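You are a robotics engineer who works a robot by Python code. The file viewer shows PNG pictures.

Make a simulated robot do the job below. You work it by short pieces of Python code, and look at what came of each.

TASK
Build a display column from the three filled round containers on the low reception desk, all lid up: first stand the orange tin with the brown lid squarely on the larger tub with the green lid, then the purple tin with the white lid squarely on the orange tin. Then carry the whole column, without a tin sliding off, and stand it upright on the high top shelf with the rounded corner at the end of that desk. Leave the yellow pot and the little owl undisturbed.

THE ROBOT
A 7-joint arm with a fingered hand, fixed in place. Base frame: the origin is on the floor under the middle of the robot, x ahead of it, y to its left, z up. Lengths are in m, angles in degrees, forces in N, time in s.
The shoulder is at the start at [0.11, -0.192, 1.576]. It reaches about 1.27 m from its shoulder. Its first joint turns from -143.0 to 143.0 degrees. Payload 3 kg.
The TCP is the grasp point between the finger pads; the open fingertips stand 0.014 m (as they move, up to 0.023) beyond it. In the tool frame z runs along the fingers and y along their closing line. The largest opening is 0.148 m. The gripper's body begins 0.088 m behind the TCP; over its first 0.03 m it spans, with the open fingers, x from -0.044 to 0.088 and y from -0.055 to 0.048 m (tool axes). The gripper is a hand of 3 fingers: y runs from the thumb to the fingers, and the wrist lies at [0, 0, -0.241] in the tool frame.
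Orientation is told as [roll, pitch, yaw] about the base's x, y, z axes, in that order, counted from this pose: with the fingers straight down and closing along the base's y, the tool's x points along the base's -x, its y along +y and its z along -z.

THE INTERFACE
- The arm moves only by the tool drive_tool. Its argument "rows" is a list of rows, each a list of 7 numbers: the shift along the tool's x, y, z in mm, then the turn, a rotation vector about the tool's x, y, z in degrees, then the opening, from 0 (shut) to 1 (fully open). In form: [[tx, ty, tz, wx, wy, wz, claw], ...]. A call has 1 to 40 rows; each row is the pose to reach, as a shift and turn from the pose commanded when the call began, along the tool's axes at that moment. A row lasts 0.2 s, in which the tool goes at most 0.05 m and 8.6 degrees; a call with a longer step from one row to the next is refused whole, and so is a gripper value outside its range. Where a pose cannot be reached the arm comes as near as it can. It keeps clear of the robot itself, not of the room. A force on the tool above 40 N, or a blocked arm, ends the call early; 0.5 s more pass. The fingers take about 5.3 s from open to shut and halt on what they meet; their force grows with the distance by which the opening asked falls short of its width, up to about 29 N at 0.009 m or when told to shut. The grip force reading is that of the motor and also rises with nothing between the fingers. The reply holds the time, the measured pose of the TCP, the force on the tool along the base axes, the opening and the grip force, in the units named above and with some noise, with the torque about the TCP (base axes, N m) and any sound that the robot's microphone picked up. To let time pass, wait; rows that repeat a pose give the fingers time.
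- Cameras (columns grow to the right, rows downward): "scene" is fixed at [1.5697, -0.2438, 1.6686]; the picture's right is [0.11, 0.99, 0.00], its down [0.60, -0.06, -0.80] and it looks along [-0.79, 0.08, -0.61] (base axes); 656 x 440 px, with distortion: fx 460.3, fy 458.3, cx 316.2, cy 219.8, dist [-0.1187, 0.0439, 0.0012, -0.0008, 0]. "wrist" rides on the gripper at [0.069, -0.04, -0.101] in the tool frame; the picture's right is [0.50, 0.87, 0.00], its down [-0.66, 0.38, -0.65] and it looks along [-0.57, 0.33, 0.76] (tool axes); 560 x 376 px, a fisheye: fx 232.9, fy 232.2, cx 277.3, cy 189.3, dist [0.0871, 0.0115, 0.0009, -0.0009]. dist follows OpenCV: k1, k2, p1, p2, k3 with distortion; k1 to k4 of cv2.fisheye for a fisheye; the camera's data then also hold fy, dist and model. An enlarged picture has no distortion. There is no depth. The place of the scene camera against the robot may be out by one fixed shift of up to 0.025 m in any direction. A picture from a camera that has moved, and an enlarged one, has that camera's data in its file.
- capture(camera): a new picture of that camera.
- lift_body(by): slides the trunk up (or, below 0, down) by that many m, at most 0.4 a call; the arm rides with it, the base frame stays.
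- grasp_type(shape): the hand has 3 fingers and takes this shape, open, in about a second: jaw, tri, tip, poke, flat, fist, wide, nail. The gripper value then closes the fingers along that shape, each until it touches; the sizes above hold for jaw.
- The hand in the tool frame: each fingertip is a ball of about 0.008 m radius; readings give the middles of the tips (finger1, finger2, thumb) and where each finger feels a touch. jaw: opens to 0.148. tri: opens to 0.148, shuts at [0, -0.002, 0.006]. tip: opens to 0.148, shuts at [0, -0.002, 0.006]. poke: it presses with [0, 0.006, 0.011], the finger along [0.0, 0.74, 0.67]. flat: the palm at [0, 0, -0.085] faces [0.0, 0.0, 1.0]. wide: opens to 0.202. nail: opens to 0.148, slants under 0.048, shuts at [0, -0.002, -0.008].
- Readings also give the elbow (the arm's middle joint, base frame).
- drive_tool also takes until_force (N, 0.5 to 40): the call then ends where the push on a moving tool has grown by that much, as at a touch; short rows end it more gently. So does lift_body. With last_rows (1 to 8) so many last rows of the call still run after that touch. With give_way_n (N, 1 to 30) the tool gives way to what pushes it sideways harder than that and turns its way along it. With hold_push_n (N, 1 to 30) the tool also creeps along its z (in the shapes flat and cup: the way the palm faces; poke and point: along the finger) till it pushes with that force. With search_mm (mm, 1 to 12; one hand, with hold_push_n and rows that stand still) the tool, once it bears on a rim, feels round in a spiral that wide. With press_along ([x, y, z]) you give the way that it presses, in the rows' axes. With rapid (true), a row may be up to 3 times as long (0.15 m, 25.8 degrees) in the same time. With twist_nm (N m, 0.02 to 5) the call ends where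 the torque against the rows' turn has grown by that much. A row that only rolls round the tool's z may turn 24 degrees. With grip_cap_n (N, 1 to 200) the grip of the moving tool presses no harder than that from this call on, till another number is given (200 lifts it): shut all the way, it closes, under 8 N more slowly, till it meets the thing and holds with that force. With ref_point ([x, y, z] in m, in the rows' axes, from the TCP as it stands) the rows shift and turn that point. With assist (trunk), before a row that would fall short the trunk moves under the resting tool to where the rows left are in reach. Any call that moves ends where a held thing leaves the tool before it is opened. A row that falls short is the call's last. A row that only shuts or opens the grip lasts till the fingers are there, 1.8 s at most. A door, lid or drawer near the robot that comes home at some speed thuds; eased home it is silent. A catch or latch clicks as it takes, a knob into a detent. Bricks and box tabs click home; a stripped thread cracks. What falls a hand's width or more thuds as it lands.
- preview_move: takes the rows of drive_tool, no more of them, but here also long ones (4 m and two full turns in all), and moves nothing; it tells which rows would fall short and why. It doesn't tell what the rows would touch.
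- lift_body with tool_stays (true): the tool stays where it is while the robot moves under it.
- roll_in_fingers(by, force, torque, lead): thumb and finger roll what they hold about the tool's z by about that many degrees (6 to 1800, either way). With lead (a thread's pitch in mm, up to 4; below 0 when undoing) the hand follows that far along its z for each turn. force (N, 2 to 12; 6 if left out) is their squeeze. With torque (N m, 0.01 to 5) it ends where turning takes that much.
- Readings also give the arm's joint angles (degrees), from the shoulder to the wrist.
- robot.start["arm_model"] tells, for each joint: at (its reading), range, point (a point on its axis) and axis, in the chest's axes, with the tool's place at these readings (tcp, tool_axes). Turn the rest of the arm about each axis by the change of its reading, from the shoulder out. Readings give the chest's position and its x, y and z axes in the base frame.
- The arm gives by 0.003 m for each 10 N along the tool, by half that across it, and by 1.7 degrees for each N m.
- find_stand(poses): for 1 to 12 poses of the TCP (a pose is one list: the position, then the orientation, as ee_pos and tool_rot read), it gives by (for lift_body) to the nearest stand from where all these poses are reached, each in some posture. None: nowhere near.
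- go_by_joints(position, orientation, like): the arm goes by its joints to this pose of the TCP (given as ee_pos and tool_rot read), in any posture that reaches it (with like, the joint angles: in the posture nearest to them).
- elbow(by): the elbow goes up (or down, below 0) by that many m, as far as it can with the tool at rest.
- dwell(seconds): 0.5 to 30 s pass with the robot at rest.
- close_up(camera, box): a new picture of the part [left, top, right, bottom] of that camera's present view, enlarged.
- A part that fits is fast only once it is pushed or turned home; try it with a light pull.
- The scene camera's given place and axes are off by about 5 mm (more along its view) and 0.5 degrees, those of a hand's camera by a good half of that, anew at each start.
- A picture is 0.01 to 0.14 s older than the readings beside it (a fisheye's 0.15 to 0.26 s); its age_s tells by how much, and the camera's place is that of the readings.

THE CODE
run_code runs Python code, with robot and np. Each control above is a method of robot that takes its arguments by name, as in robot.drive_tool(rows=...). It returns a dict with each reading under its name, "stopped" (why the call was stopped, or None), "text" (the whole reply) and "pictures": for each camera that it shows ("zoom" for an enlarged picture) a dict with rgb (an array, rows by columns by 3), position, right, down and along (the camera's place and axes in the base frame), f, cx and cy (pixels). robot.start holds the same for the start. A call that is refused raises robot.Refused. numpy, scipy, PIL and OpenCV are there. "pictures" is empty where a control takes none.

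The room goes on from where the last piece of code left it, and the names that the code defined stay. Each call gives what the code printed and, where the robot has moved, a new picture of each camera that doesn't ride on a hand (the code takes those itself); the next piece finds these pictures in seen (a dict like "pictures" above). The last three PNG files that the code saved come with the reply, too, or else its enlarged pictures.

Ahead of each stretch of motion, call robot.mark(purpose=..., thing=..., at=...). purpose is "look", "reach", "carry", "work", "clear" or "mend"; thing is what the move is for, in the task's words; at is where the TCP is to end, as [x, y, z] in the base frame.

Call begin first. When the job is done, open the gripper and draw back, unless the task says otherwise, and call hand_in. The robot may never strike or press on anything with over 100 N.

Request:
begin()

```text
The code runs in /workdir/runs/start0.
time_s: 0.0
ee_pos: [0.6229, 0.4277, 1.2442]
tool_rot: [0.1, 0.0, 0.1]
contact_force: [-0.3, -0.2, -0.3]
torque: [-0.01, 0.0, 0.0]
finger_gap: 0.148
grip_force: 0.0
shape: jaw
fingertips: [[0.0715, 0.0414, 0.0059], [-0.0707, 0.0415, 0.0058], [0.0004, -0.0822, 0.007]]
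joint angles: [-20.4, 33.5, -19.8, 4.4, 7.4, -38.5, -27.3]
elbow: [0.5001, 0.1948, 1.5028]
trunk travel left (down, up): [-0.694, 0.196]
chest position: [0.0032, -0.0002, 1.4916]
chest axes: [[1.0, -0.0002, -0.0018], [0.0002, 1.0, -0.0003], [0.0018, 0.0003, 1.0]]
at 0 s; pictures: scene
```

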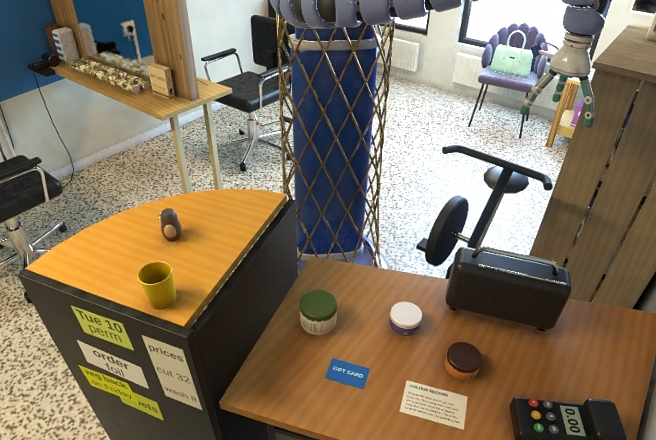

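```python
import json
from PIL import Image
s=robot.start
print({k:v for k,v in s.items() if k not in('pictures',)})
print({k:v for k,v in s['pictures']['scene'].items() if k!='rgb'})
r=robot.capture(camera='wrist')
print({k:v for k,v in r['pictures']['wrist'].items() if k!='rgb'})
W0=r['pictures']['wrist']
Image.fromarray(W0['rgb']).resize((1120,752),Image.LANCZOS).save('w0.png')
z=robot.close_up(camera='scene',box=[280,260,500,408])
Z0=z['pictures']['zoom']
print({k:v for k,v in Z0.items() if k!='rgb'},Z0['rgb'].shape)
Image.fromarray(Z0['rgb']).save('z0.png')
z=robot.close_up(camera='scene',box=[10,160,320,368])
Z1=z['pictures']['zoom']
Image.fromarray(Z1['rgb']).save('z1.png')
```

```text
{'stopped': None, 'text': 'time_s: 0.0\nee_pos: [0.6229, 0.4277, 1.2442]\ntool_rot: [0.1, 0.0, 0.1]\ncontact_force: [-0.3, -0.2, -0.3]\ntorque: [-0.01, 0.0, 0.0]\nfinger_gap: 0.148\ngrip_force: 0.0\nshape: jaw\nfingertips: [[0.0715, 0.0414, 0.0059], [-0.0707, 0.0415, 0.0058], [0.0004, -0.0822, 0.007]]\njoint angles: [-20.4, 33.5, -19.8, 4.4, 7.4, -38.5, -27.3]\nelbow: [0.5001, 0.1948, 1.5028]\ntrunk travel left (down, up): [-0.694, 0.196]\nchest position: [0.0032, -0.0002, 1.4916]\nchest axes: [[1.0, -0.0002, -0.0018], [0.0002, 1.0, -0.0003], [0.0018, 0.0003, 1.0]]', 'time_s': 0.0, 'ee_pos': [0.6229, 0.4277, 1.2442], 'tool_rot': [0.1, 0.0, 0.1], 'contact_force': [-0.3, -0.2, -0.3], 'torque': [-0.01, 0.0, 0.0], 'finger_gap': 0.148, 'grip_force': 0.0, 'shape': 'jaw', 'fingertips': [[0.0715, 0.0414, 0.0059], [-0.0707, 0.0415, 0.0058], [0.0004, -0.0822, 0.007]], 'joint angles': [-20.4, 33.5, -19.8, 4.4, 7.4, -38.5, -27.3], 'elbow': [0.5001, 0.1948, 1.5028], 'trunk travel left (down, up)': [-0.694, 0.196], 'chest position': [0.0032, -0.0002, 1.4916], 'chest axes': [[1.0, -0.0002, -0.0018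], [0.0002, 1.0, -0.0003], [0.0018, 0.0003, 1.0]], 'arm_model': {'at': [-20.39, 33.5, -19.76, 4.42, 7.37, -38.54, -27.33], 'range': [[-141.0, 141.0], [-24.0, 37.0], [-36.0, 36.0], [-17.0, 37.0], [-164.0, 164.0], [-39.0, 39.0], [-172.0, 172.0]], 'point': [[0.1072, -0.1925, 0.0852], [0.2173, -0.1517, -0.097], [0.3502, -0.0735, -0.0686], [0.4978, 0.1952, 0.0121], [0.5306, 0.2589, 0.0466], [0.6172, 0.426, -0.0038], [0.6174, 0.4261, -0.0638]], 'axis': [[0.0018, 0.0003, -1.0], [1.0455, -2.8119, 0.001], [0.3455, 0.1278, -1.9658], [3.4206, -2.0196, 0.4699], [0.4131, 0.8007, 0.4339], [2.6647, -1.3782, 0.006], [0.0025, 0.0005, -1.0]], 'slides': [False, False, False, False, False, False, False], 'tcp': [0.6178, 0.4261, -0.2445], 'tool_axes': [[-1.0, 0.0003, -0.0025], [0.0003, 1.0, 0.0005], [0.0025, 0.0005, -1.0]]}}
{'position': array([ 1.5697, -0.2438,  1.6686]), 'right': array([0.1054, 0.9944, 0.    ]), 'down': array([ 0.6028, -0.0639, -0.7954]), 'along': array([-0.7909,  0.0838, -0.6061]), 'f': 460.3, 'cx': 316.2, 'cy': 219.8, 'fy': 458.3, 'dist': array([-0.1187,  0.0439,  0.0012, -0.0008,  0.    ]), 'model': 'radial', 'age_s': 0.103}
{'position': array([0.5539, 0.3871, 1.3466]), 'right': array([-0.4991,  0.8665,  0.0011]), 'down': array([0.6564, 0.3773, 0.6533]), 'along': array([ 0.5657,  0.3269, -0.757 ]), 'f': 232.9, 'cx': 277.3, 'cy': 189.3, 'fy': 232.2, 'dist': array([ 0.0871,  0.0115,  0.0009, -0.0009]), 'model': 'fisheye', 'age_s': 0.158}
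{'position': array([ 1.5697, -0.2438,  1.6686]), 'right': array([0.1054, 0.9944, 0.    ]), 'down': array([ 0.6028, -0.0639, -0.7954]), 'along': array([-0.7909,  0.0838, -0.6061]), 'f': 1314.4, 'cx': 108.1, 'cy': -115.6, 'age_s': 0.103} (444, 656, 3)
at 0 s; pictures: w0.png, z0.png, z1.png
```

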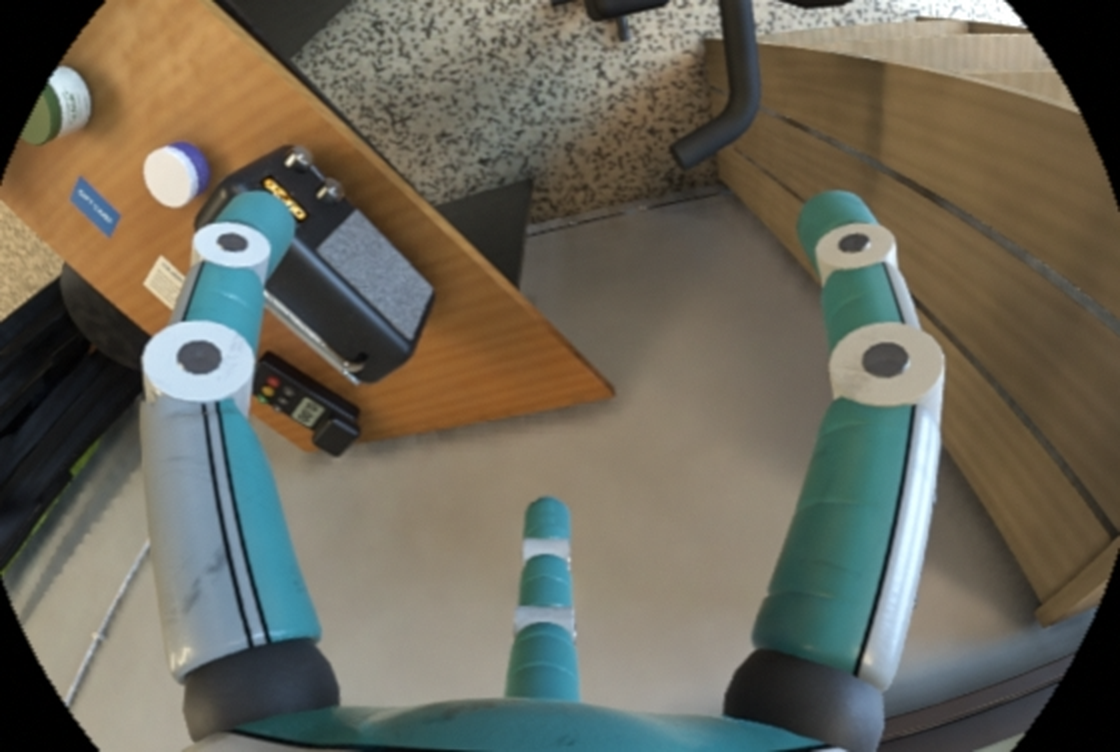

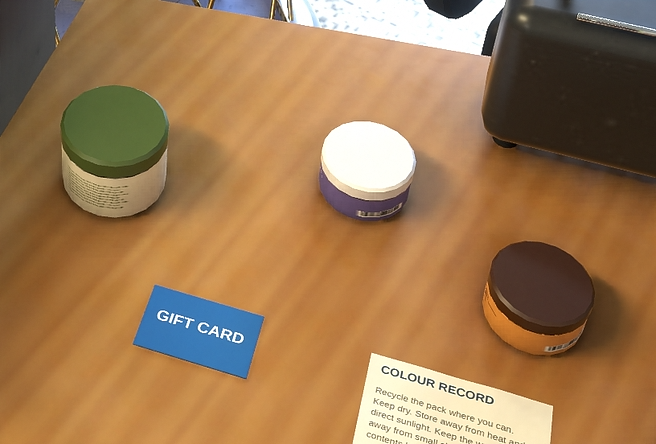

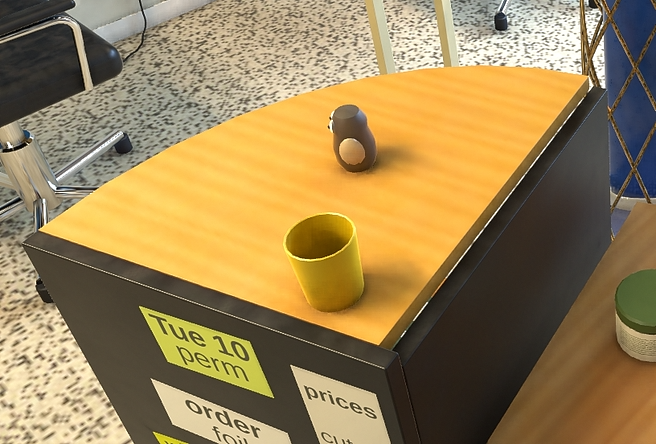

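```python
import cv2
from scipy.spatial.transform import Rotation as Rot
from scipy.optimize import least_squares
def Rm(P):
    return np.array([P['right'],P['down'],P['along']],float)
def ray(P,u,v):
    K=np.array([[P['f'],0,P['cx']],[0,P.get('fy',P['f']),P['cy']],[0,0,1]],float)
    pt=np.array([[[u,v]]],float)
    if P.get('model')=='fisheye':
        x,y=(u-K[0,2])/K[0,0],(v-K[1,2])/K[1,1]; rd=np.hypot(x,y); k=P['dist']; th=rd
        for i in range(30):
            th-= (th*(1+k[0]*th**2+k[1]*th**4+k[2]*th**6+k[3]*th**8)-rd)/(1+3*k[0]*th**2+5*k[1]*th**4+7*k[2]*th**6+9*k[3]*th**8)
        d=np.array([np.sin(th)*x/rd,np.sin(th)*y/rd,np.cos(th)])
    elif 'dist' in P:
        n=cv2.undistortPoints(pt,K,np.array(P['dist'],float))[0,0]; d=np.array([n[0],n[1],1])
    else: d=np.array([(u-K[0,2])/K[0,0],(v-K[1,2])/K[1,1],1])
    d=Rm(P).T@d
    return np.array(P['position'],float),d/np.linalg.norm(d)
def proj(P,X):
    X=np.atleast_2d(X); c=(X-np.array(P['position']))@Rm(P).T
    fx,fy=P['f'],P.get('fy',P['f'])
    if P.get('model')=='fisheye':
        r=np.hypot(c[:,0],c[:,1]); th=np.arctan2(r,c[:,2]); k=P['dist']
        td=th*(1+k[0]*th**2+k[1]*th**4+k[2]*th**6+k[3]*th**8)
        x,y=td*c[:,0]/r,td*c[:,1]/r
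    else:
        x,y=c[:,0]/c[:,2],c[:,1]/c[:,2]
        if 'dist' in P:
            k1,k2,p1,p2,k3=P['dist']; r2=x*x+y*y; g=1+k1*r2+k2*r2**2+k3*r2**3
            x,y=x*g+2*p1*x*y+p2*(r2+2*x*x), y*g+p1*(r2+2*y*y)+2*p2*x*y
    return np.stack([fx*x+P['cx'],fy*y+P['cy']],1)
def onz(P,u,v,z):
    o,d=ray(P,u,v); return o+d*(z-o[2])/d[2]
def tri(*obs):
    A=np.zeros((3,3));b=np.zeros(3);rs=[]
    for P,u,v in obs:
        o,d=ray(P,u,v);M=np.eye(3)-np.outer(d,d);A+=M;b+=M@o;rs.append((o,M))
    X=np.linalg.solve(A,b)
    return X.round(4),[round(float(np.linalg.norm(M@(X-o))),4) for o,M in rs]
S0=s['pictures']['scene']
print('white',tri((Z0,368,155),(W0,170/2,176/2)))
print('green',tri((Z0,114,123),(W0,38/2,112/2)))
print('card',tri((Z0,155,286),(W0,81/2,176/2)),tri((Z0,264,317),(W0,121/2,217/2)),tri((Z0,247,378),(W0,110/2,238/2)),tri((Z0,133,345),(W0,69/2,199/2)))
ZG=robot.close_up(camera='scene',box=[264,276,374,350])['pictures']['zoom']
ZP=robot.close_up(camera='scene',box=[350,282,460,356])['pictures']['zoom']
ZO=robot.close_up(camera='scene',box=[408,324,518,398])['pictures']['zoom']
for n,Z in(('zg',ZG),('zp',ZP),('zo',ZO)): Image.fromarray(Z['rgb']).resize((1312,Z['rgb'].shape[0]*2),Image.LANCZOS).save(n+'.png')
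```

```text
white (array([0.8784, 0.0384, 0.848 ]), [0.0037, 0.0037])
green (array([ 0.849 , -0.1616,  0.8728]), [0.0015, 0.0015])
card (array([ 0.9592, -0.1449,  0.8117]), [0.0024, 0.0024]) (array([ 0.9965, -0.0679,  0.8139]), [0.0028, 0.0028]) (array([ 1.0437, -0.0906,  0.8127]), [0.0036, 0.0036]) (array([ 1.0072, -0.1692,  0.8121]), [0.0043, 0.0043])
at 0 s; pictures: zg.png, zp.png, zo.png
```

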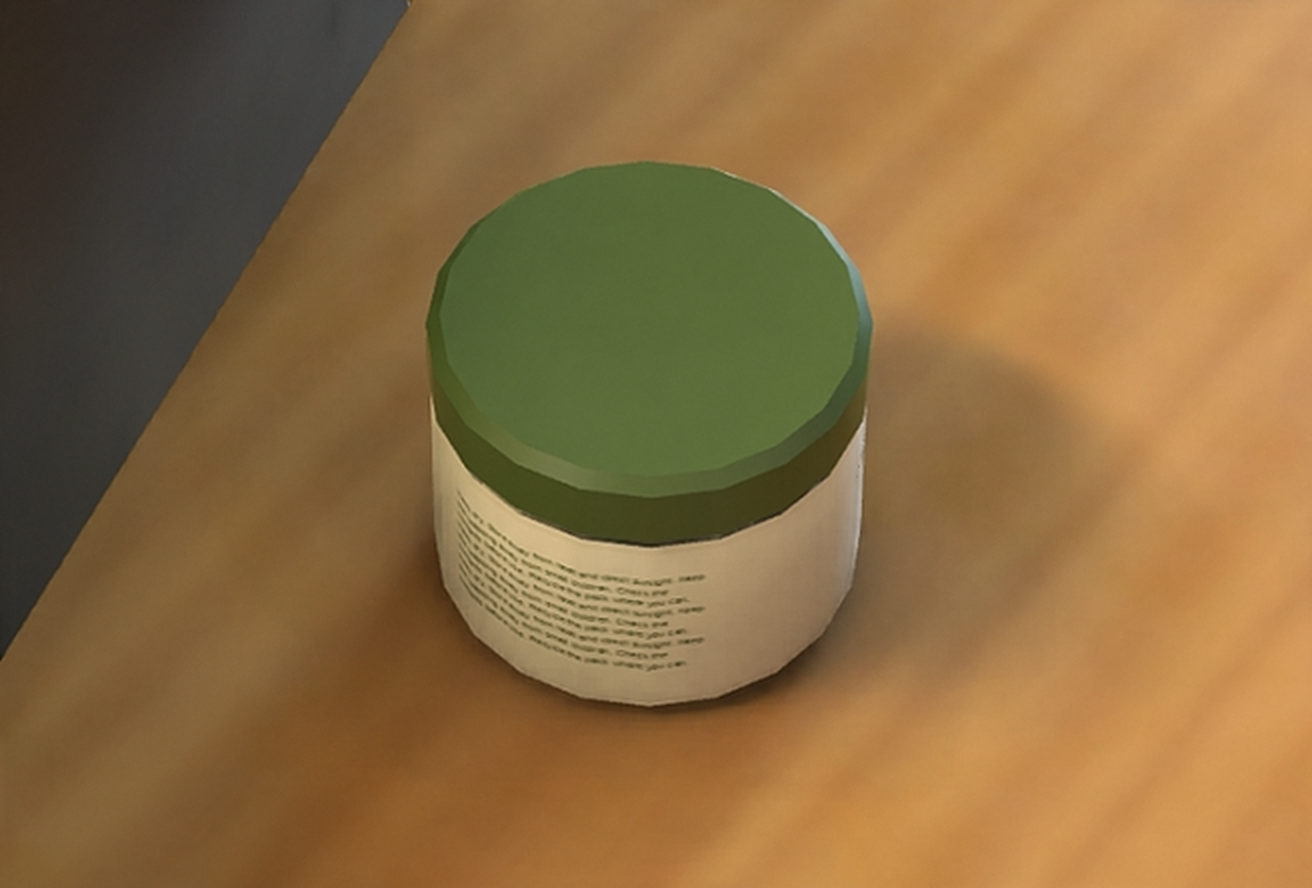

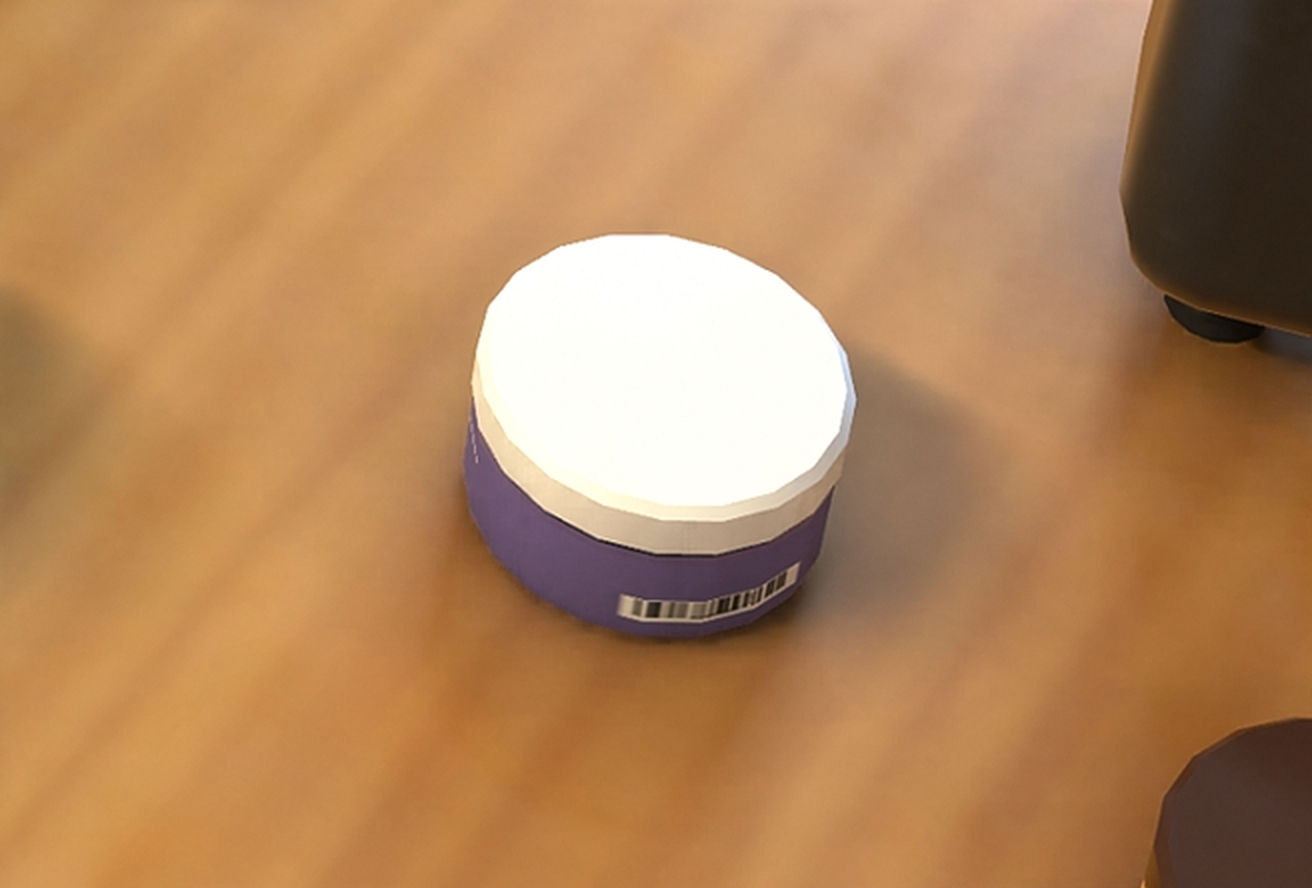

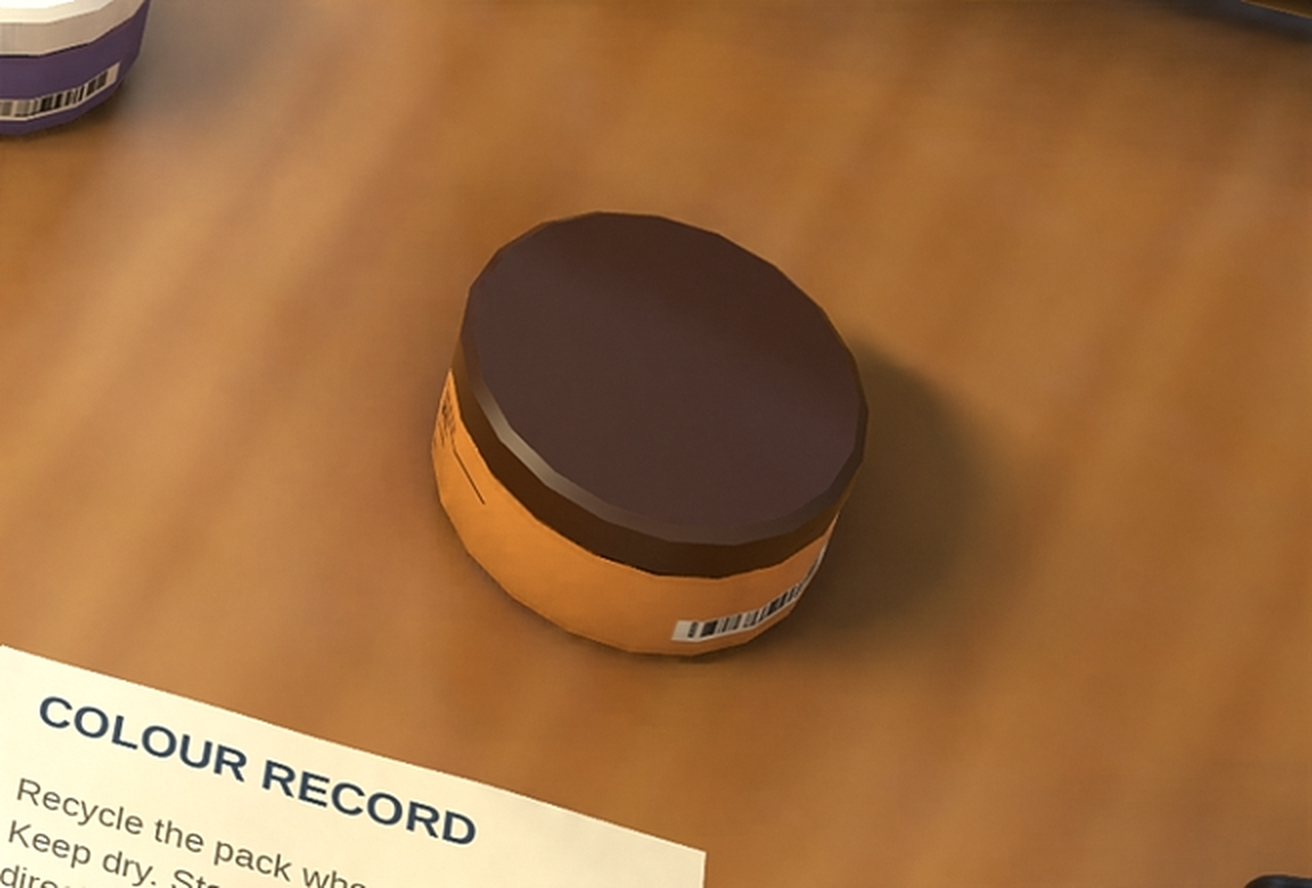

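```python
def circ(c,r,z,n=360):
    a=np.linspace(0,2*np.pi,n,endpoint=False); return np.stack([c[0]+r*np.cos(a),c[1]+r*np.sin(a),np.full(n,z)],1)
def fitcyl(Z,top,bot,zd,sc=2):
    def f(p):
        x,y,r,h=p
        e=[np.hypot(*(onz(Z,(u+.5)/sc-.5,(v+.5)/sc-.5,zd+h)[:2]-[x,y]))-r for u,v in top]
        e+=[np.hypot(*(onz(Z,(u+.5)/sc-.5,(v+.5)/sc-.5,zd+.002)[:2]-[x,y]))-(r-.0005) for u,v in bot]
        return e
    o=least_squares(f,[*onz(Z,328,222,zd)[:2],.04,.04]); return o.x.round(4),np.abs(o.fun).max().round(4)
zd=.812
print('G',fitcyl(ZG,[(426,325),(437,383),(470,435),(520,474),(584,494),(652,497),(719,486),(782,460),(832,420),(863,373),(873,322),(864,273),(438,272)],[(442,587),(477,640),(530,680),(587,699),(650,707),(716,697),(775,673),(823,636),(853,588)],zd))
print('P',fitcyl(ZP,[(473,370),(485,418),(514,461),(560,494),(617,515),(670,523),(727,520),(778,505),(820,478),(848,440),(856,400),(848,358)],[(468,510),(490,553),(530,592),(590,622),(650,636),(705,635),(760,620),(800,592)],zd))
print('O',fitcyl(ZO,[(461,340),(466,390),(492,438),(535,484),(592,521),(660,541),(727,543),(785,530),(832,503),(860,460),(868,412),(858,362)],[(432,452),(440,502),(468,556),(515,603),(573,636),(632,653),(692,656),(748,643),(795,612)],zd))
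ZH=robot.close_up(camera='scene',box=[480,30,640,138])['pictures']['zoom']
def Rtool(rot):
    return Rot.from_euler('xyz',rot,degrees=True).as_matrix()@np.diag([-1,1,-1.])
def rotof(R):
    return Rot.from_matrix(R@np.diag([-1,1,-1.])).as_euler('xyz',degrees=True)
def tips(r):
    return np.array(r['ee_pos'])+np.array(r['fingertips'])@Rtool(r['tool_rot']).T
def show(P,name,pts=(),lines=(),sc=2):
    im=cv2.resize(np.ascontiguousarray(P['rgb']),None,fx=sc,fy=sc,interpolation=cv2.INTER_CUBIC)
    for X in pts:
        u=(proj(P,X)[0]+.5)*sc-.5; cv2.drawMarker(im,tuple(int(round(a)) for a in u),(255,0,0),cv2.MARKER_CROSS,12,1)
    for L in lines:
        u=(proj(P,L)+.5)*sc-.5; cv2.polylines(im,[np.round(u*16).astype(np.int32)],True,(255,0,0),1,cv2.LINE_AA,4)
    Image.fromarray(im).save(name)
show(ZH,'zh.png',tips(s)); print(tips(s),proj(ZH,tips(s))*2)
WZ=robot.close_up(camera='wrist',box=[0,20,150,140])['pictures']['zoom']
print({k:v for k,v in WZ.items() if k!='rgb'})
show(WZ,'wz.png')
show(S0,'s0.png')
```

```text
G (array([ 0.8521, -0.163 ,  0.0438,  0.0641]), np.float64(0.0013))
P (array([0.8825, 0.0405, 0.0382, 0.0364]), np.float64(0.0012))
O (array([1.0152, 0.1354, 0.0375, 0.0377]), np.float64(0.0009))
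[[0.55132783 0.46898538 1.23837227]
 [0.69352744 0.46933339 1.23847244]
 [0.62264345 0.34551177 1.23705654]] [[572.62873784 550.66946497]
 [821.72963513 728.74130198]
 [319.92567895 655.95090875]]
{'position': array([0.5539, 0.3871, 1.3466]), 'right': array([-0.4991,  0.8665,  0.0011]), 'down': array([0.6564, 0.3773, 0.6533]), 'along': array([ 0.5657,  0.3269, -0.757 ]), 'f': 292.8, 'cx': 627.7, 'cy': 627.7, 'age_s': 0.158}
at 0 s; pictures: zh.png, wz.png, s0.png
```

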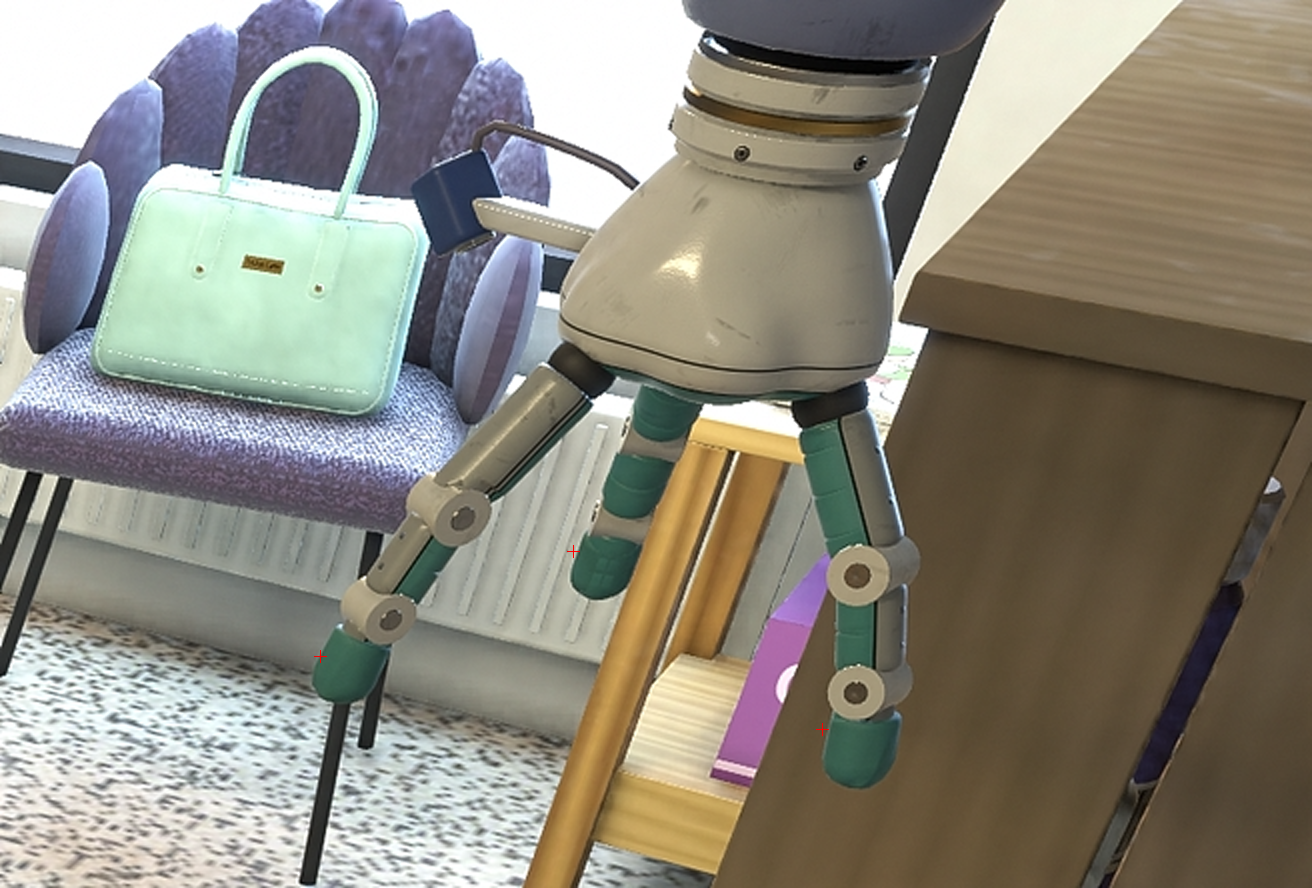

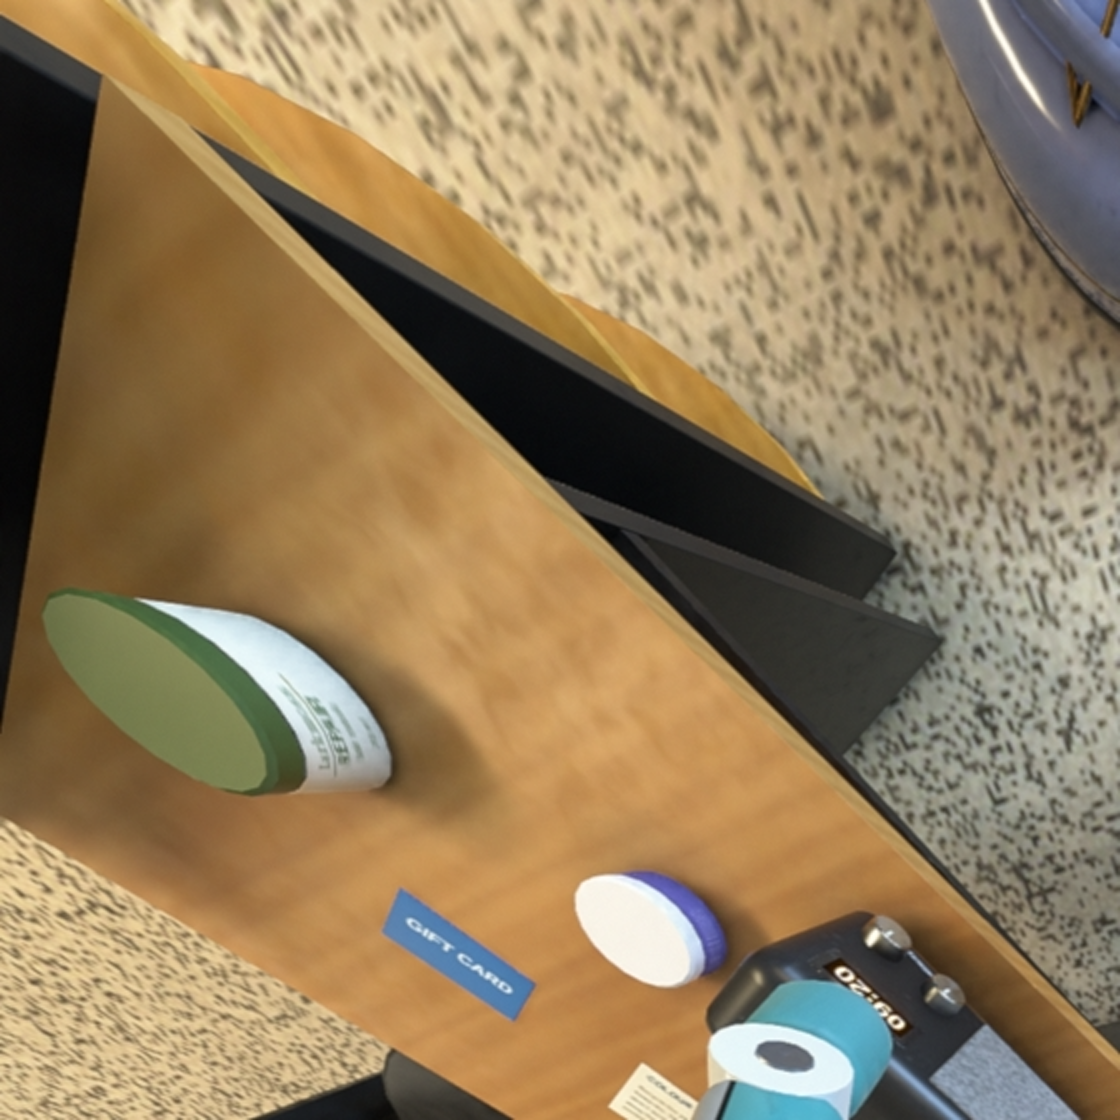

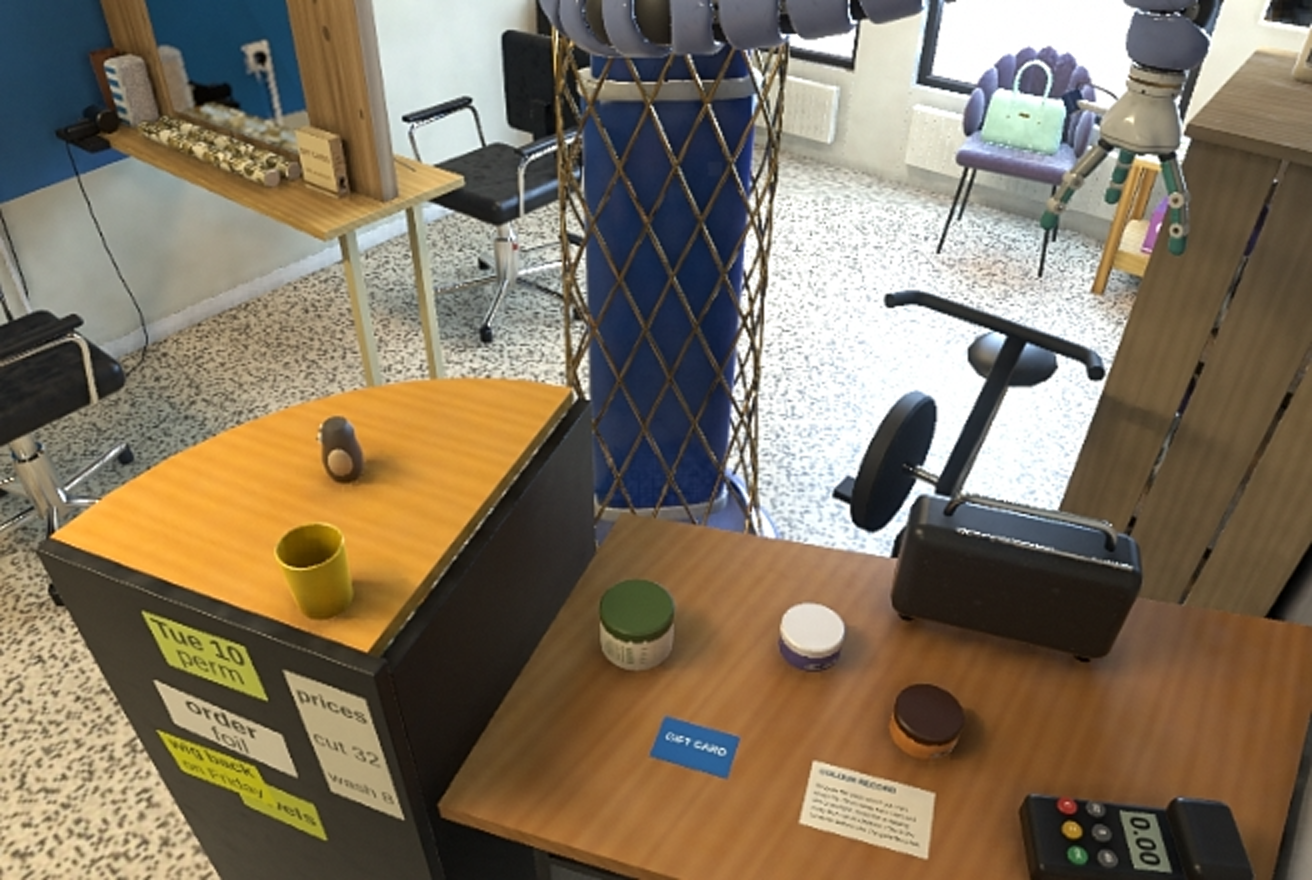

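```python
A=onz(S0,620/2,515/2,zd);B=onz(S0,440/2,808/2,zd);C=onz(S0,1300/2,625/2,zd)
print('desk',A,B,C,np.degrees(np.arctan2(*(B-A)[[1,0]])))
print('corner tri',tri((S0,310,257.5),(WZ,51,37)))
for z in (1.0,1.05,1.1,1.13,1.16,1.2):
    print(z,[onz(S0,u/2,v/2,z)[:2].round(3).tolist() for u,v in[(385,657),(586,398),(572,388),(50,537),(325,600),(343,474),(450,378),(300,408),(170,460)]])
print('radio feet',onz(S0,903/2,617/2,zd),onz(S0,1083/2,658/2,zd))
for z in (.93,.96,.99): print(z,[onz(S0,u/2,v/2,z)[:2].round(3).tolist() for u,v in[(915,530),(1140,575),(920,495),(1135,535),(960,497),(1112,525)]])
print(robot.start['arm_model'].keys())
for p in ([1.015,.14,.83,0,0,0],[.88,.045,.83,0,0,0],[.85,-.16,.9,0,0,0],[.85,-.16,.845,0,-80,0],[.85,-.45,1.18,0,-80,0],[.85,-.16,.845,0,-60,0]):
    print(p,robot.find_stand(poses=[p])['text'])
```

```text
desk [ 0.62235176 -0.16070637  0.812     ] [ 1.05010733 -0.38594611  0.812     ] [0.92910414 0.6794337  0.812     ] -27.76957751547635
corner tri (array([ 0.614 , -0.1626,  0.8087]), [0.004, 0.004])
1.0 [[1.004, -0.414], [0.604, -0.201], [0.579, -0.217], [0.805, -0.803], [0.926, -0.481], [0.727, -0.49], [0.538, -0.377], [0.586, -0.566], [0.679, -0.706]]
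1.05 [[1.046, -0.401], [0.676, -0.204], [0.653, -0.219], [0.862, -0.761], [0.974, -0.463], [0.79, -0.472], [0.615, -0.367], [0.659, -0.542], [0.745, -0.671]]
1.1 [[1.089, -0.388], [0.748, -0.207], [0.727, -0.221], [0.919, -0.719], [1.022, -0.445], [0.853, -0.454], [0.692, -0.357], [0.733, -0.517], [0.812, -0.637]]
1.13 [[1.114, -0.381], [0.791, -0.209], [0.772, -0.223], [0.954, -0.694], [1.051, -0.435], [0.891, -0.442], [0.738, -0.351], [0.777, -0.503], [0.852, -0.616]]
1.16 [[1.139, -0.373], [0.835, -0.211], [0.816, -0.224], [0.988, -0.669], [1.08, -0.424], [0.929, -0.431], [0.785, -0.345], [0.821, -0.489], [0.892, -0.595]]
1.2 [[1.173, -0.363], [0.893, -0.214], [0.875, -0.225], [1.034, -0.636], [1.118, -0.41], [0.979, -0.417], [0.846, -0.337], [0.88, -0.469], [0.945, -0.568]]
radio feet [0.84909051 0.16972052 0.812     ] [0.94035859 0.36714181 0.812     ]
0.93 [[0.818, 0.173], [0.922, 0.409], [0.757, 0.201], [0.858, 0.44], [0.766, 0.25], [0.838, 0.42]]
0.96 [[0.848, 0.156], [0.948, 0.383], [0.79, 0.183], [0.887, 0.412], [0.799, 0.23], [0.867, 0.393]]
0.99 [[0.879, 0.139], [0.974, 0.356], [0.823, 0.165], [0.916, 0.384], [0.831, 0.21], [0.897, 0.366]]
dict_keys(['at', 'range', 'point', 'axis', 'slides', 'tcp', 'tool_axes'])
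[1.015, 0.14, 0.83, 0, 0, 0] by: None
[0.88, 0.045, 0.83, 0, 0, 0] by: -0.4
[0.85, -0.16, 0.9, 0, 0, 0] by: -0.1
[0.85, -0.16, 0.845, 0, -80, 0] by: -0.1
[0.85, -0.45, 1.18, 0, -80, 0] by: 0.0
[0.85, -0.16, 0.845, 0, -60, 0] by: 0.0
at 0 s; pictures: scene
```

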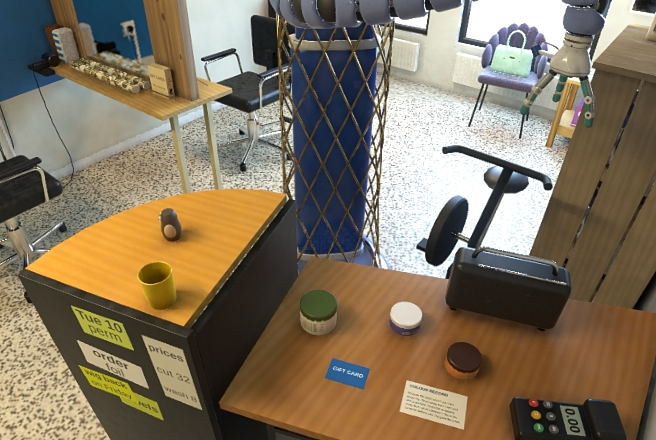

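```python
def Rlean(tilt,az,yaw):
    # fingers point outward along azimuth az by tilt
    ax=np.array([np.sin(np.radians(az)),-np.cos(np.radians(az)),0])
    return Rot.from_rotvec(ax*np.radians(tilt)).as_matrix()@Rtool([0,0,yaw])
for t in (3,6,9,12,15,18,22):
    R=Rlean(t,20,0)
    print(t,R[:,2].round(2),robot.find_stand(poses=[[1.012,.135,.835,*rotof(R)]])['text'],robot.find_stand(poses=[[1.012,.135,.835,*rotof(R)],[1.0,.13,.93,*rotof(R)],[.85,-.163,.9,*rotof(R)],[.88,.04,.835,0,0,0],[.85,-.163,.98,0,0,0]])['text'])
print(onz(WZ,895/2,552/2,0),onz(WZ,943/2,640/2,0))
ZS=robot.close_up(camera='scene',box=[220,175,370,276])['pictures']['zoom'];show(ZS,'zs.png')
ZS2=robot.close_up(camera='scene',box=[130,305,330,440])['pictures']['zoom'];show(ZS2,'zs2.png')
```

```text
3 [ 0.05  0.02 -1.  ] by: None by: None
6 [ 0.1   0.04 -0.99] by: None by: None
9 [ 0.15  0.05 -0.99] by: None by: None
12 [ 0.2   0.07 -0.98] by: None by: None
15 [ 0.24  0.09 -0.97] by: None by: None
18 [ 0.29  0.11 -0.95] by: None by: None
22 [ 0.35  0.13 -0.93] by: None by: None
[ 0.62760567 -0.18874638  0.        ] [ 0.6864515  -0.10883222  0.        ]
at 0 s; pictures: scene, zs.png, zs2.png
```

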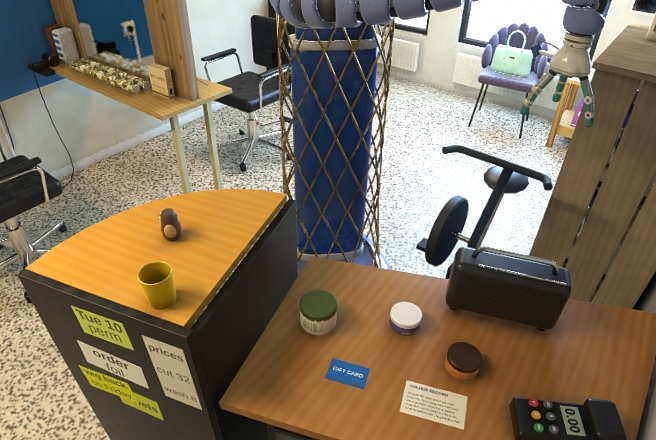

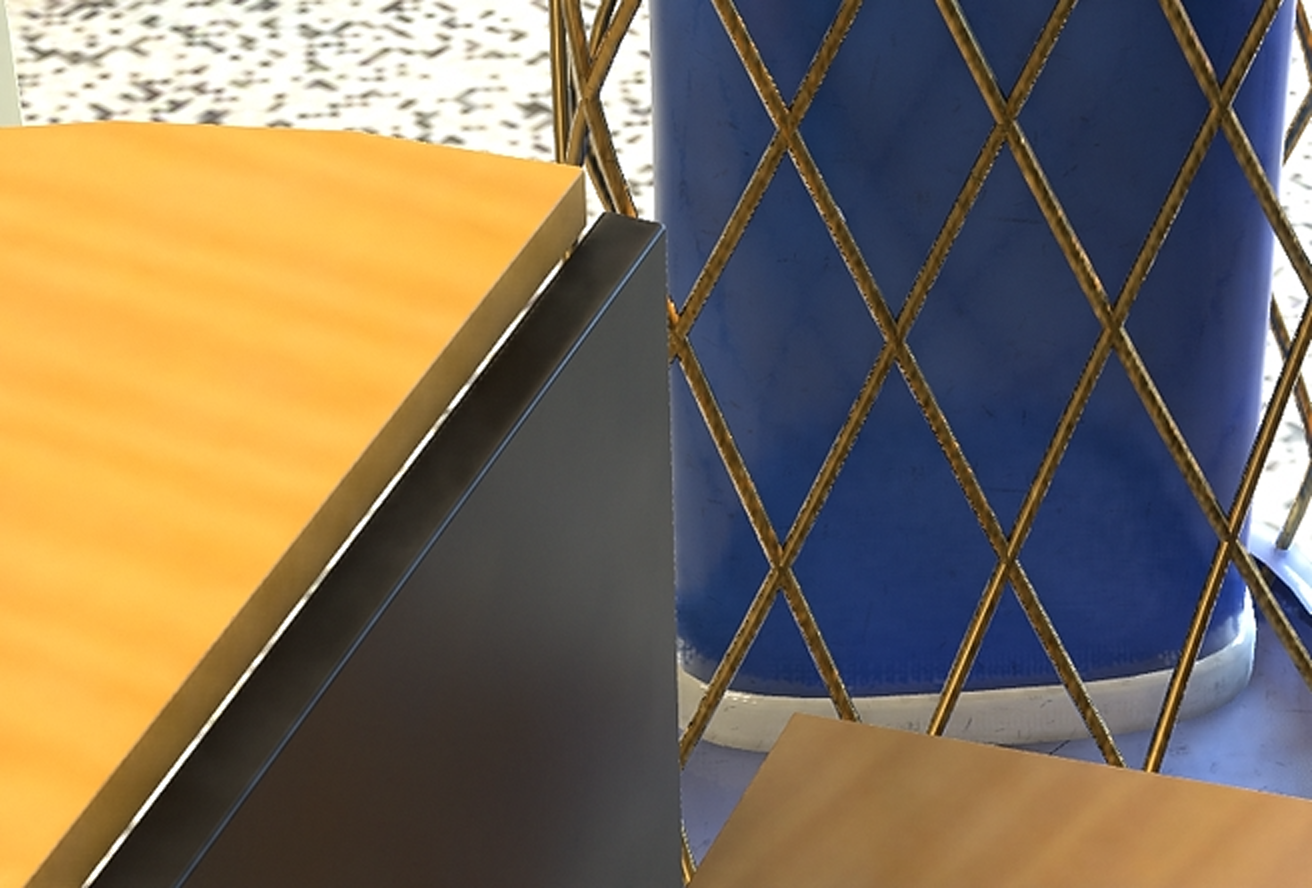

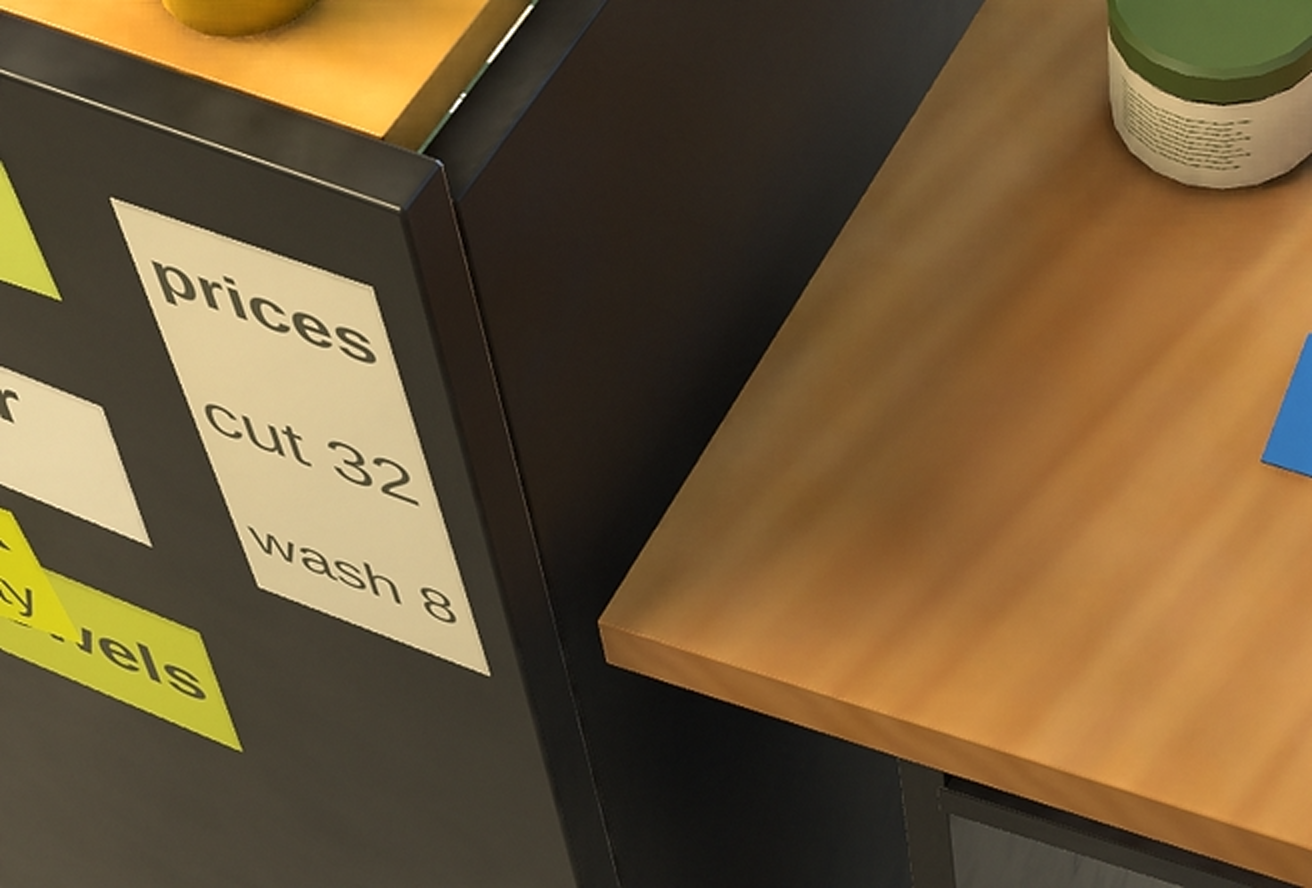

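```python
for t in (25,28,32,36,40,45,50,60):
    R=Rlean(t,20,0)
    print(t,robot.find_stand(poses=[[1.012,.135,.835,*rotof(R)]])['text'])
for z in (1.0,1.15,1.3,1.45):
    print(z,[(t,robot.find_stand(poses=[[1.012,.135,z,*rotof(Rlean(t,20,0))]])['text']) for t in (0,6,12,18,24)])
am=s['arm_model'];q0=np.array(am['at']);PT=np.array(am['point']);AX=np.array(am['axis']);RG=np.array(am['range'])
def fk(q,links=False):
    R=np.eye(3);t=np.zeros(3);L=[]
    for i in range(7):
        L.append(R@PT[i]+t)
        Ri=Rot.from_rotvec(AX[i]*np.radians(q[i]-q0[i])).as_matrix()
        t=t+R@(PT[i]-Ri@PT[i]);R=R@Ri
    p=R@np.array(am['tcp'])+t;Rt=R@np.array(am['tool_axes']).T
    return (p,Rt,np.array(L)) if links else (p,Rt)
def ik(p,R,chest,qi,w=1e-4):
    def f(q):
        a,b=fk(q);return np.r_[a+chest-p,.3*Rot.from_matrix(b@R.T).as_rotvec(),w*np.radians(q-qi)]
    o=least_squares(f,np.clip(qi,RG[:,0]+.01,RG[:,1]-.01),bounds=(RG[:,0],RG[:,1]));return o.x,np.linalg.norm(o.fun[:6])
ch0=np.array(s['chest position'])
for by in (-.3,-.4,-.5,-.6,-.69):
    for t in (0,10,20,30):
        q,e=ik(np.array([1.012,.135,.835]),Rlean(t,20,0),ch0+[0,0,by],q0);print(by,t,q.round(0),round(e,4))
o,d=ray(ZS,665/2,226/2)
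for x in(.6276,):print(o+d*(x-o[0])/d[0])
```

```text
25 by: -0.4
28 by: -0.5
32 by: -0.5
36 by: -0.5
40 by: -0.4
45 by: -0.4
50 by: -0.3
60 by: -0.3
1.0 [(0, 'by: None'), (6, 'by: None'), (12, 'by: None'), (18, 'by: None'), (24, 'by: -0.2')]
1.15 [(0, 'by: None'), (6, 'by: None'), (12, 'by: None'), (18, 'by: None'), (24, 'by: -0.1')]
1.3 [(0, 'by: None'), (6, 'by: None'), (12, 'by: None'), (18, 'by: None'), (24, 'by: 0.1')]
1.45 [(0, 'by: None'), (6, 'by: None'), (12, 'by: None'), (18, 'by: None'), (24, 'by: None')]
-0.3 0 [-14.  28.  -3.   8.  -1. -36. -70.] 0.0858
-0.3 10 [-14.  28.  -3.   8.  -1. -34. -70.] 0.0537
-0.3 20 [-14.  28.  -3.   8.  -1. -31. -70.] 0.0225
-0.3 30 [ -5.  28. -10.   6.  -4. -26. -65.] 0.0
-0.4 0 [-14.  30.  -3.   8.   0. -38. -70.] 0.0885
-0.4 10 [-14.  30.  -3.   8.   0. -36. -70.] 0.0559
-0.4 20 [-14.  30.  -3.   8.   0. -34. -70.] 0.0238
-0.4 30 [ -3.  31. -11.   6.  -2. -29. -65.] 0.0
-0.5 0 [-14.  33.  -3.   8.   1. -39. -70.] 0.101
-0.5 10 [-14.  33.  -3.   8.   1. -38. -70.] 0.068
-0.5 20 [-14.  33.  -3.   8.   1. -36. -70.] 0.0355
-0.5 30 [-14.  32.  -3.   8.   1. -33. -70.] 0.0034
-0.6 0 [-14.  36.  -3.   6.   2. -39. -70.] 0.1238
-0.6 10 [-14.  35.  -3.   8.   2. -39. -70.] 0.0894
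-0.6 20 [-14.  35.  -3.   8.   2. -37. -70.] 0.0567
-0.6 30 [-14.  35.  -3.   8.   2. -35. -70.] 0.0243
-0.69 0 [-15.  37.  -2.   7.   2. -39. -70.] 0.1538
-0.69 10 [-14.  37.  -2.   8.   2. -39. -70.] 0.1168
-0.69 20 [-14.  37.  -2.   8.   2. -38. -69.] 0.0833
-0.69 30 [-14.  37.  -2.   8.   2. -36. -69.] 0.0507
[ 0.6276     -0.19501641  1.01108516]
at 0 s; pictures: scene
```

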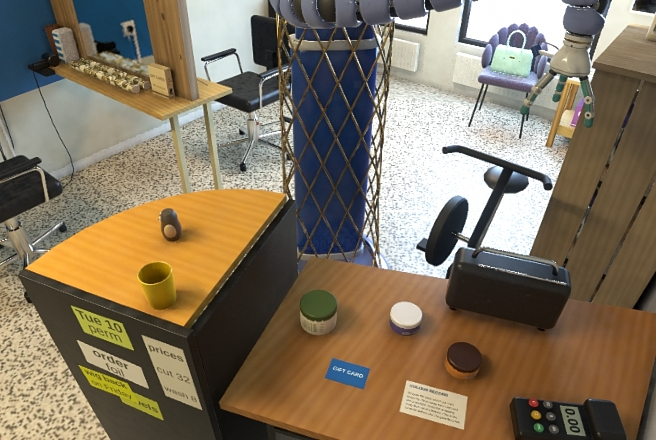

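```python
NS=[1,3,2,4,1,3,1];U=AX/np.linalg.norm(AX,axis=1)[:,None];l=.0797
def rv(a,d):return Rot.from_rotvec(np.array(a)*np.radians(d)).as_matrix()
SUB=[];d=U[0].copy()
for i in range(7):
    if NS[i]==1: SUB.append((i,PT[i]));continue
    ds=[rv(U[i],q0[i]*k)@d for k in range(1,NS[i]+1)]
    ps=[PT[i]]
    for k in range(NS[i]-2,-1,-1): ps.insert(0,ps[0]-l*ds[k])
    SUB+=[(i,p) for p in ps];d=ds[-1]
print(d,[round(float(np.linalg.norm(SUB[k+1][1]-SUB[k][1])),4) for k in range(len(SUB)-1)])
def fk(q,links=False):
    R=np.eye(3);t=np.zeros(3);L=[];Rs=[rv(U[i],q[i]-q0[i]) for i in range(7)]
    for i,p in SUB:
        L.append(R@p+t);t=t+R@(p-Rs[i]@p);R=R@Rs[i]
    p=R@np.array(am['tcp'])+t;Rt=R@np.array(am['tool_axes']).T
    return (p,Rt,np.array(L)) if links else (p,Rt)
for by in (-.1,-.15,-.2,-.25,-.3,-.35,-.4):
    out=[]
    for t in (30,35,40,45,50):
        R=Rlean(t,20,-10);mid=np.array([.0228,-.0131,.006])
        q,e=ik(np.array([1.012,.13,.835])-R@mid,R,ch0+[0,0,by],q0);out.append((t,round(e,3)))
    q,e=ik(np.array([.88,.037,.835]),Rlean(0,20,-10),ch0+[0,0,by],q0)
    q2,e2=ik(np.array([.88,.037,.835]),Rlean(8,17,-10),ch0+[0,0,by],q0)
    q3,e3=ik(np.array([.87,-.165,.915]),Rlean(38,0,-30),ch0+[0,0,by],q0)
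    L=fk(q3,1)[2]+ch0+[0,0,by]
    print(by,[(a,float(b)) for a,b in out],round(e,3),round(e2,3),q3.round(),round(e3,3),L[8:12].round(2).tolist())
WF=robot.close_up(camera='wrist',box=[40,80,200,376])['pictures']['zoom'];show(WF,'wf.png',tips(s))
show(W0,'w0.png',tips(s))
```

```text
[ 2.53474122e-03  8.00029989e-05 -9.99996784e-01] [0.0848, 0.0797, 0.0797, 0.0794, 0.0797, 0.0791, 0.0797, 0.0797, 0.0797, 0.0795, 0.0676, 0.0797, 0.0797, 0.06]
-0.1 [(30, 0.014), (35, 0.0), (40, 0.0), (45, 0.0), (50, 0.0)] 0.0 0.0 [ -7.   9.   7.  28.  10. -33. -50.] 0.0 [[0.4, -0.22, 0.97], [0.47, -0.21, 1.0], [0.53, -0.2, 1.06], [0.57, -0.19, 1.11]]
-0.15 [(30, 0.003), (35, 0.0), (40, 0.0), (45, 0.0), (50, 0.0)] 0.0 0.0 [ -6.  10.   7.  29.  11. -36. -50.] 0.0 [[0.42, -0.22, 0.94], [0.49, -0.21, 0.98], [0.53, -0.2, 1.05], [0.57, -0.19, 1.1]]
-0.2 [(30, 0.0), (35, 0.0), (40, 0.0), (45, 0.0), (50, 0.0)] 0.0 0.0 [ -5.  11.   7.  30.  11. -38. -50.] 0.0 [[0.44, -0.22, 0.92], [0.51, -0.21, 0.96], [0.54, -0.2, 1.03], [0.57, -0.19, 1.09]]
-0.25 [(30, 0.0), (35, 0.0), (40, 0.0), (45, 0.0), (50, 0.0)] 0.0 0.0 [  1.  13. -14.  30. -30. -39. -75.] 0.0 [[0.46, -0.1, 0.91], [0.52, -0.1, 0.96], [0.55, -0.12, 1.03], [0.58, -0.13, 1.09]]
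-0.3 [(30, 0.0), (35, 0.0), (40, 0.0), (45, 0.0), (50, 0.0)] 0.0 0.0 [  5.  15. -21.  29. -45. -39. -82.] 0.0 [[0.47, -0.07, 0.91], [0.52, -0.07, 0.97], [0.55, -0.09, 1.04], [0.58, -0.12, 1.09]]
-0.35 [(30, 0.0), (35, 0.0), (40, 0.0), (45, 0.0), (50, 0.0)] 0.0 0.0 [ 10.  17. -28.  28. -55. -39. -85.] 0.0 [[0.47, -0.05, 0.91], [0.53, -0.06, 0.97], [0.56, -0.09, 1.04], [0.58, -0.11, 1.1]]
-0.4 [(30, 0.0), (35, 0.0), (40, 0.0), (45, 0.0), (50, 0.0)] 0.0 0.0 [ 16.  19. -33.  26. -62. -39. -84.] 0.0 [[0.48, -0.06, 0.91], [0.53, -0.06, 0.97], [0.56, -0.09, 1.04], [0.58, -0.11, 1.09]]
at 0 s; pictures: wf.png, w0.png
```

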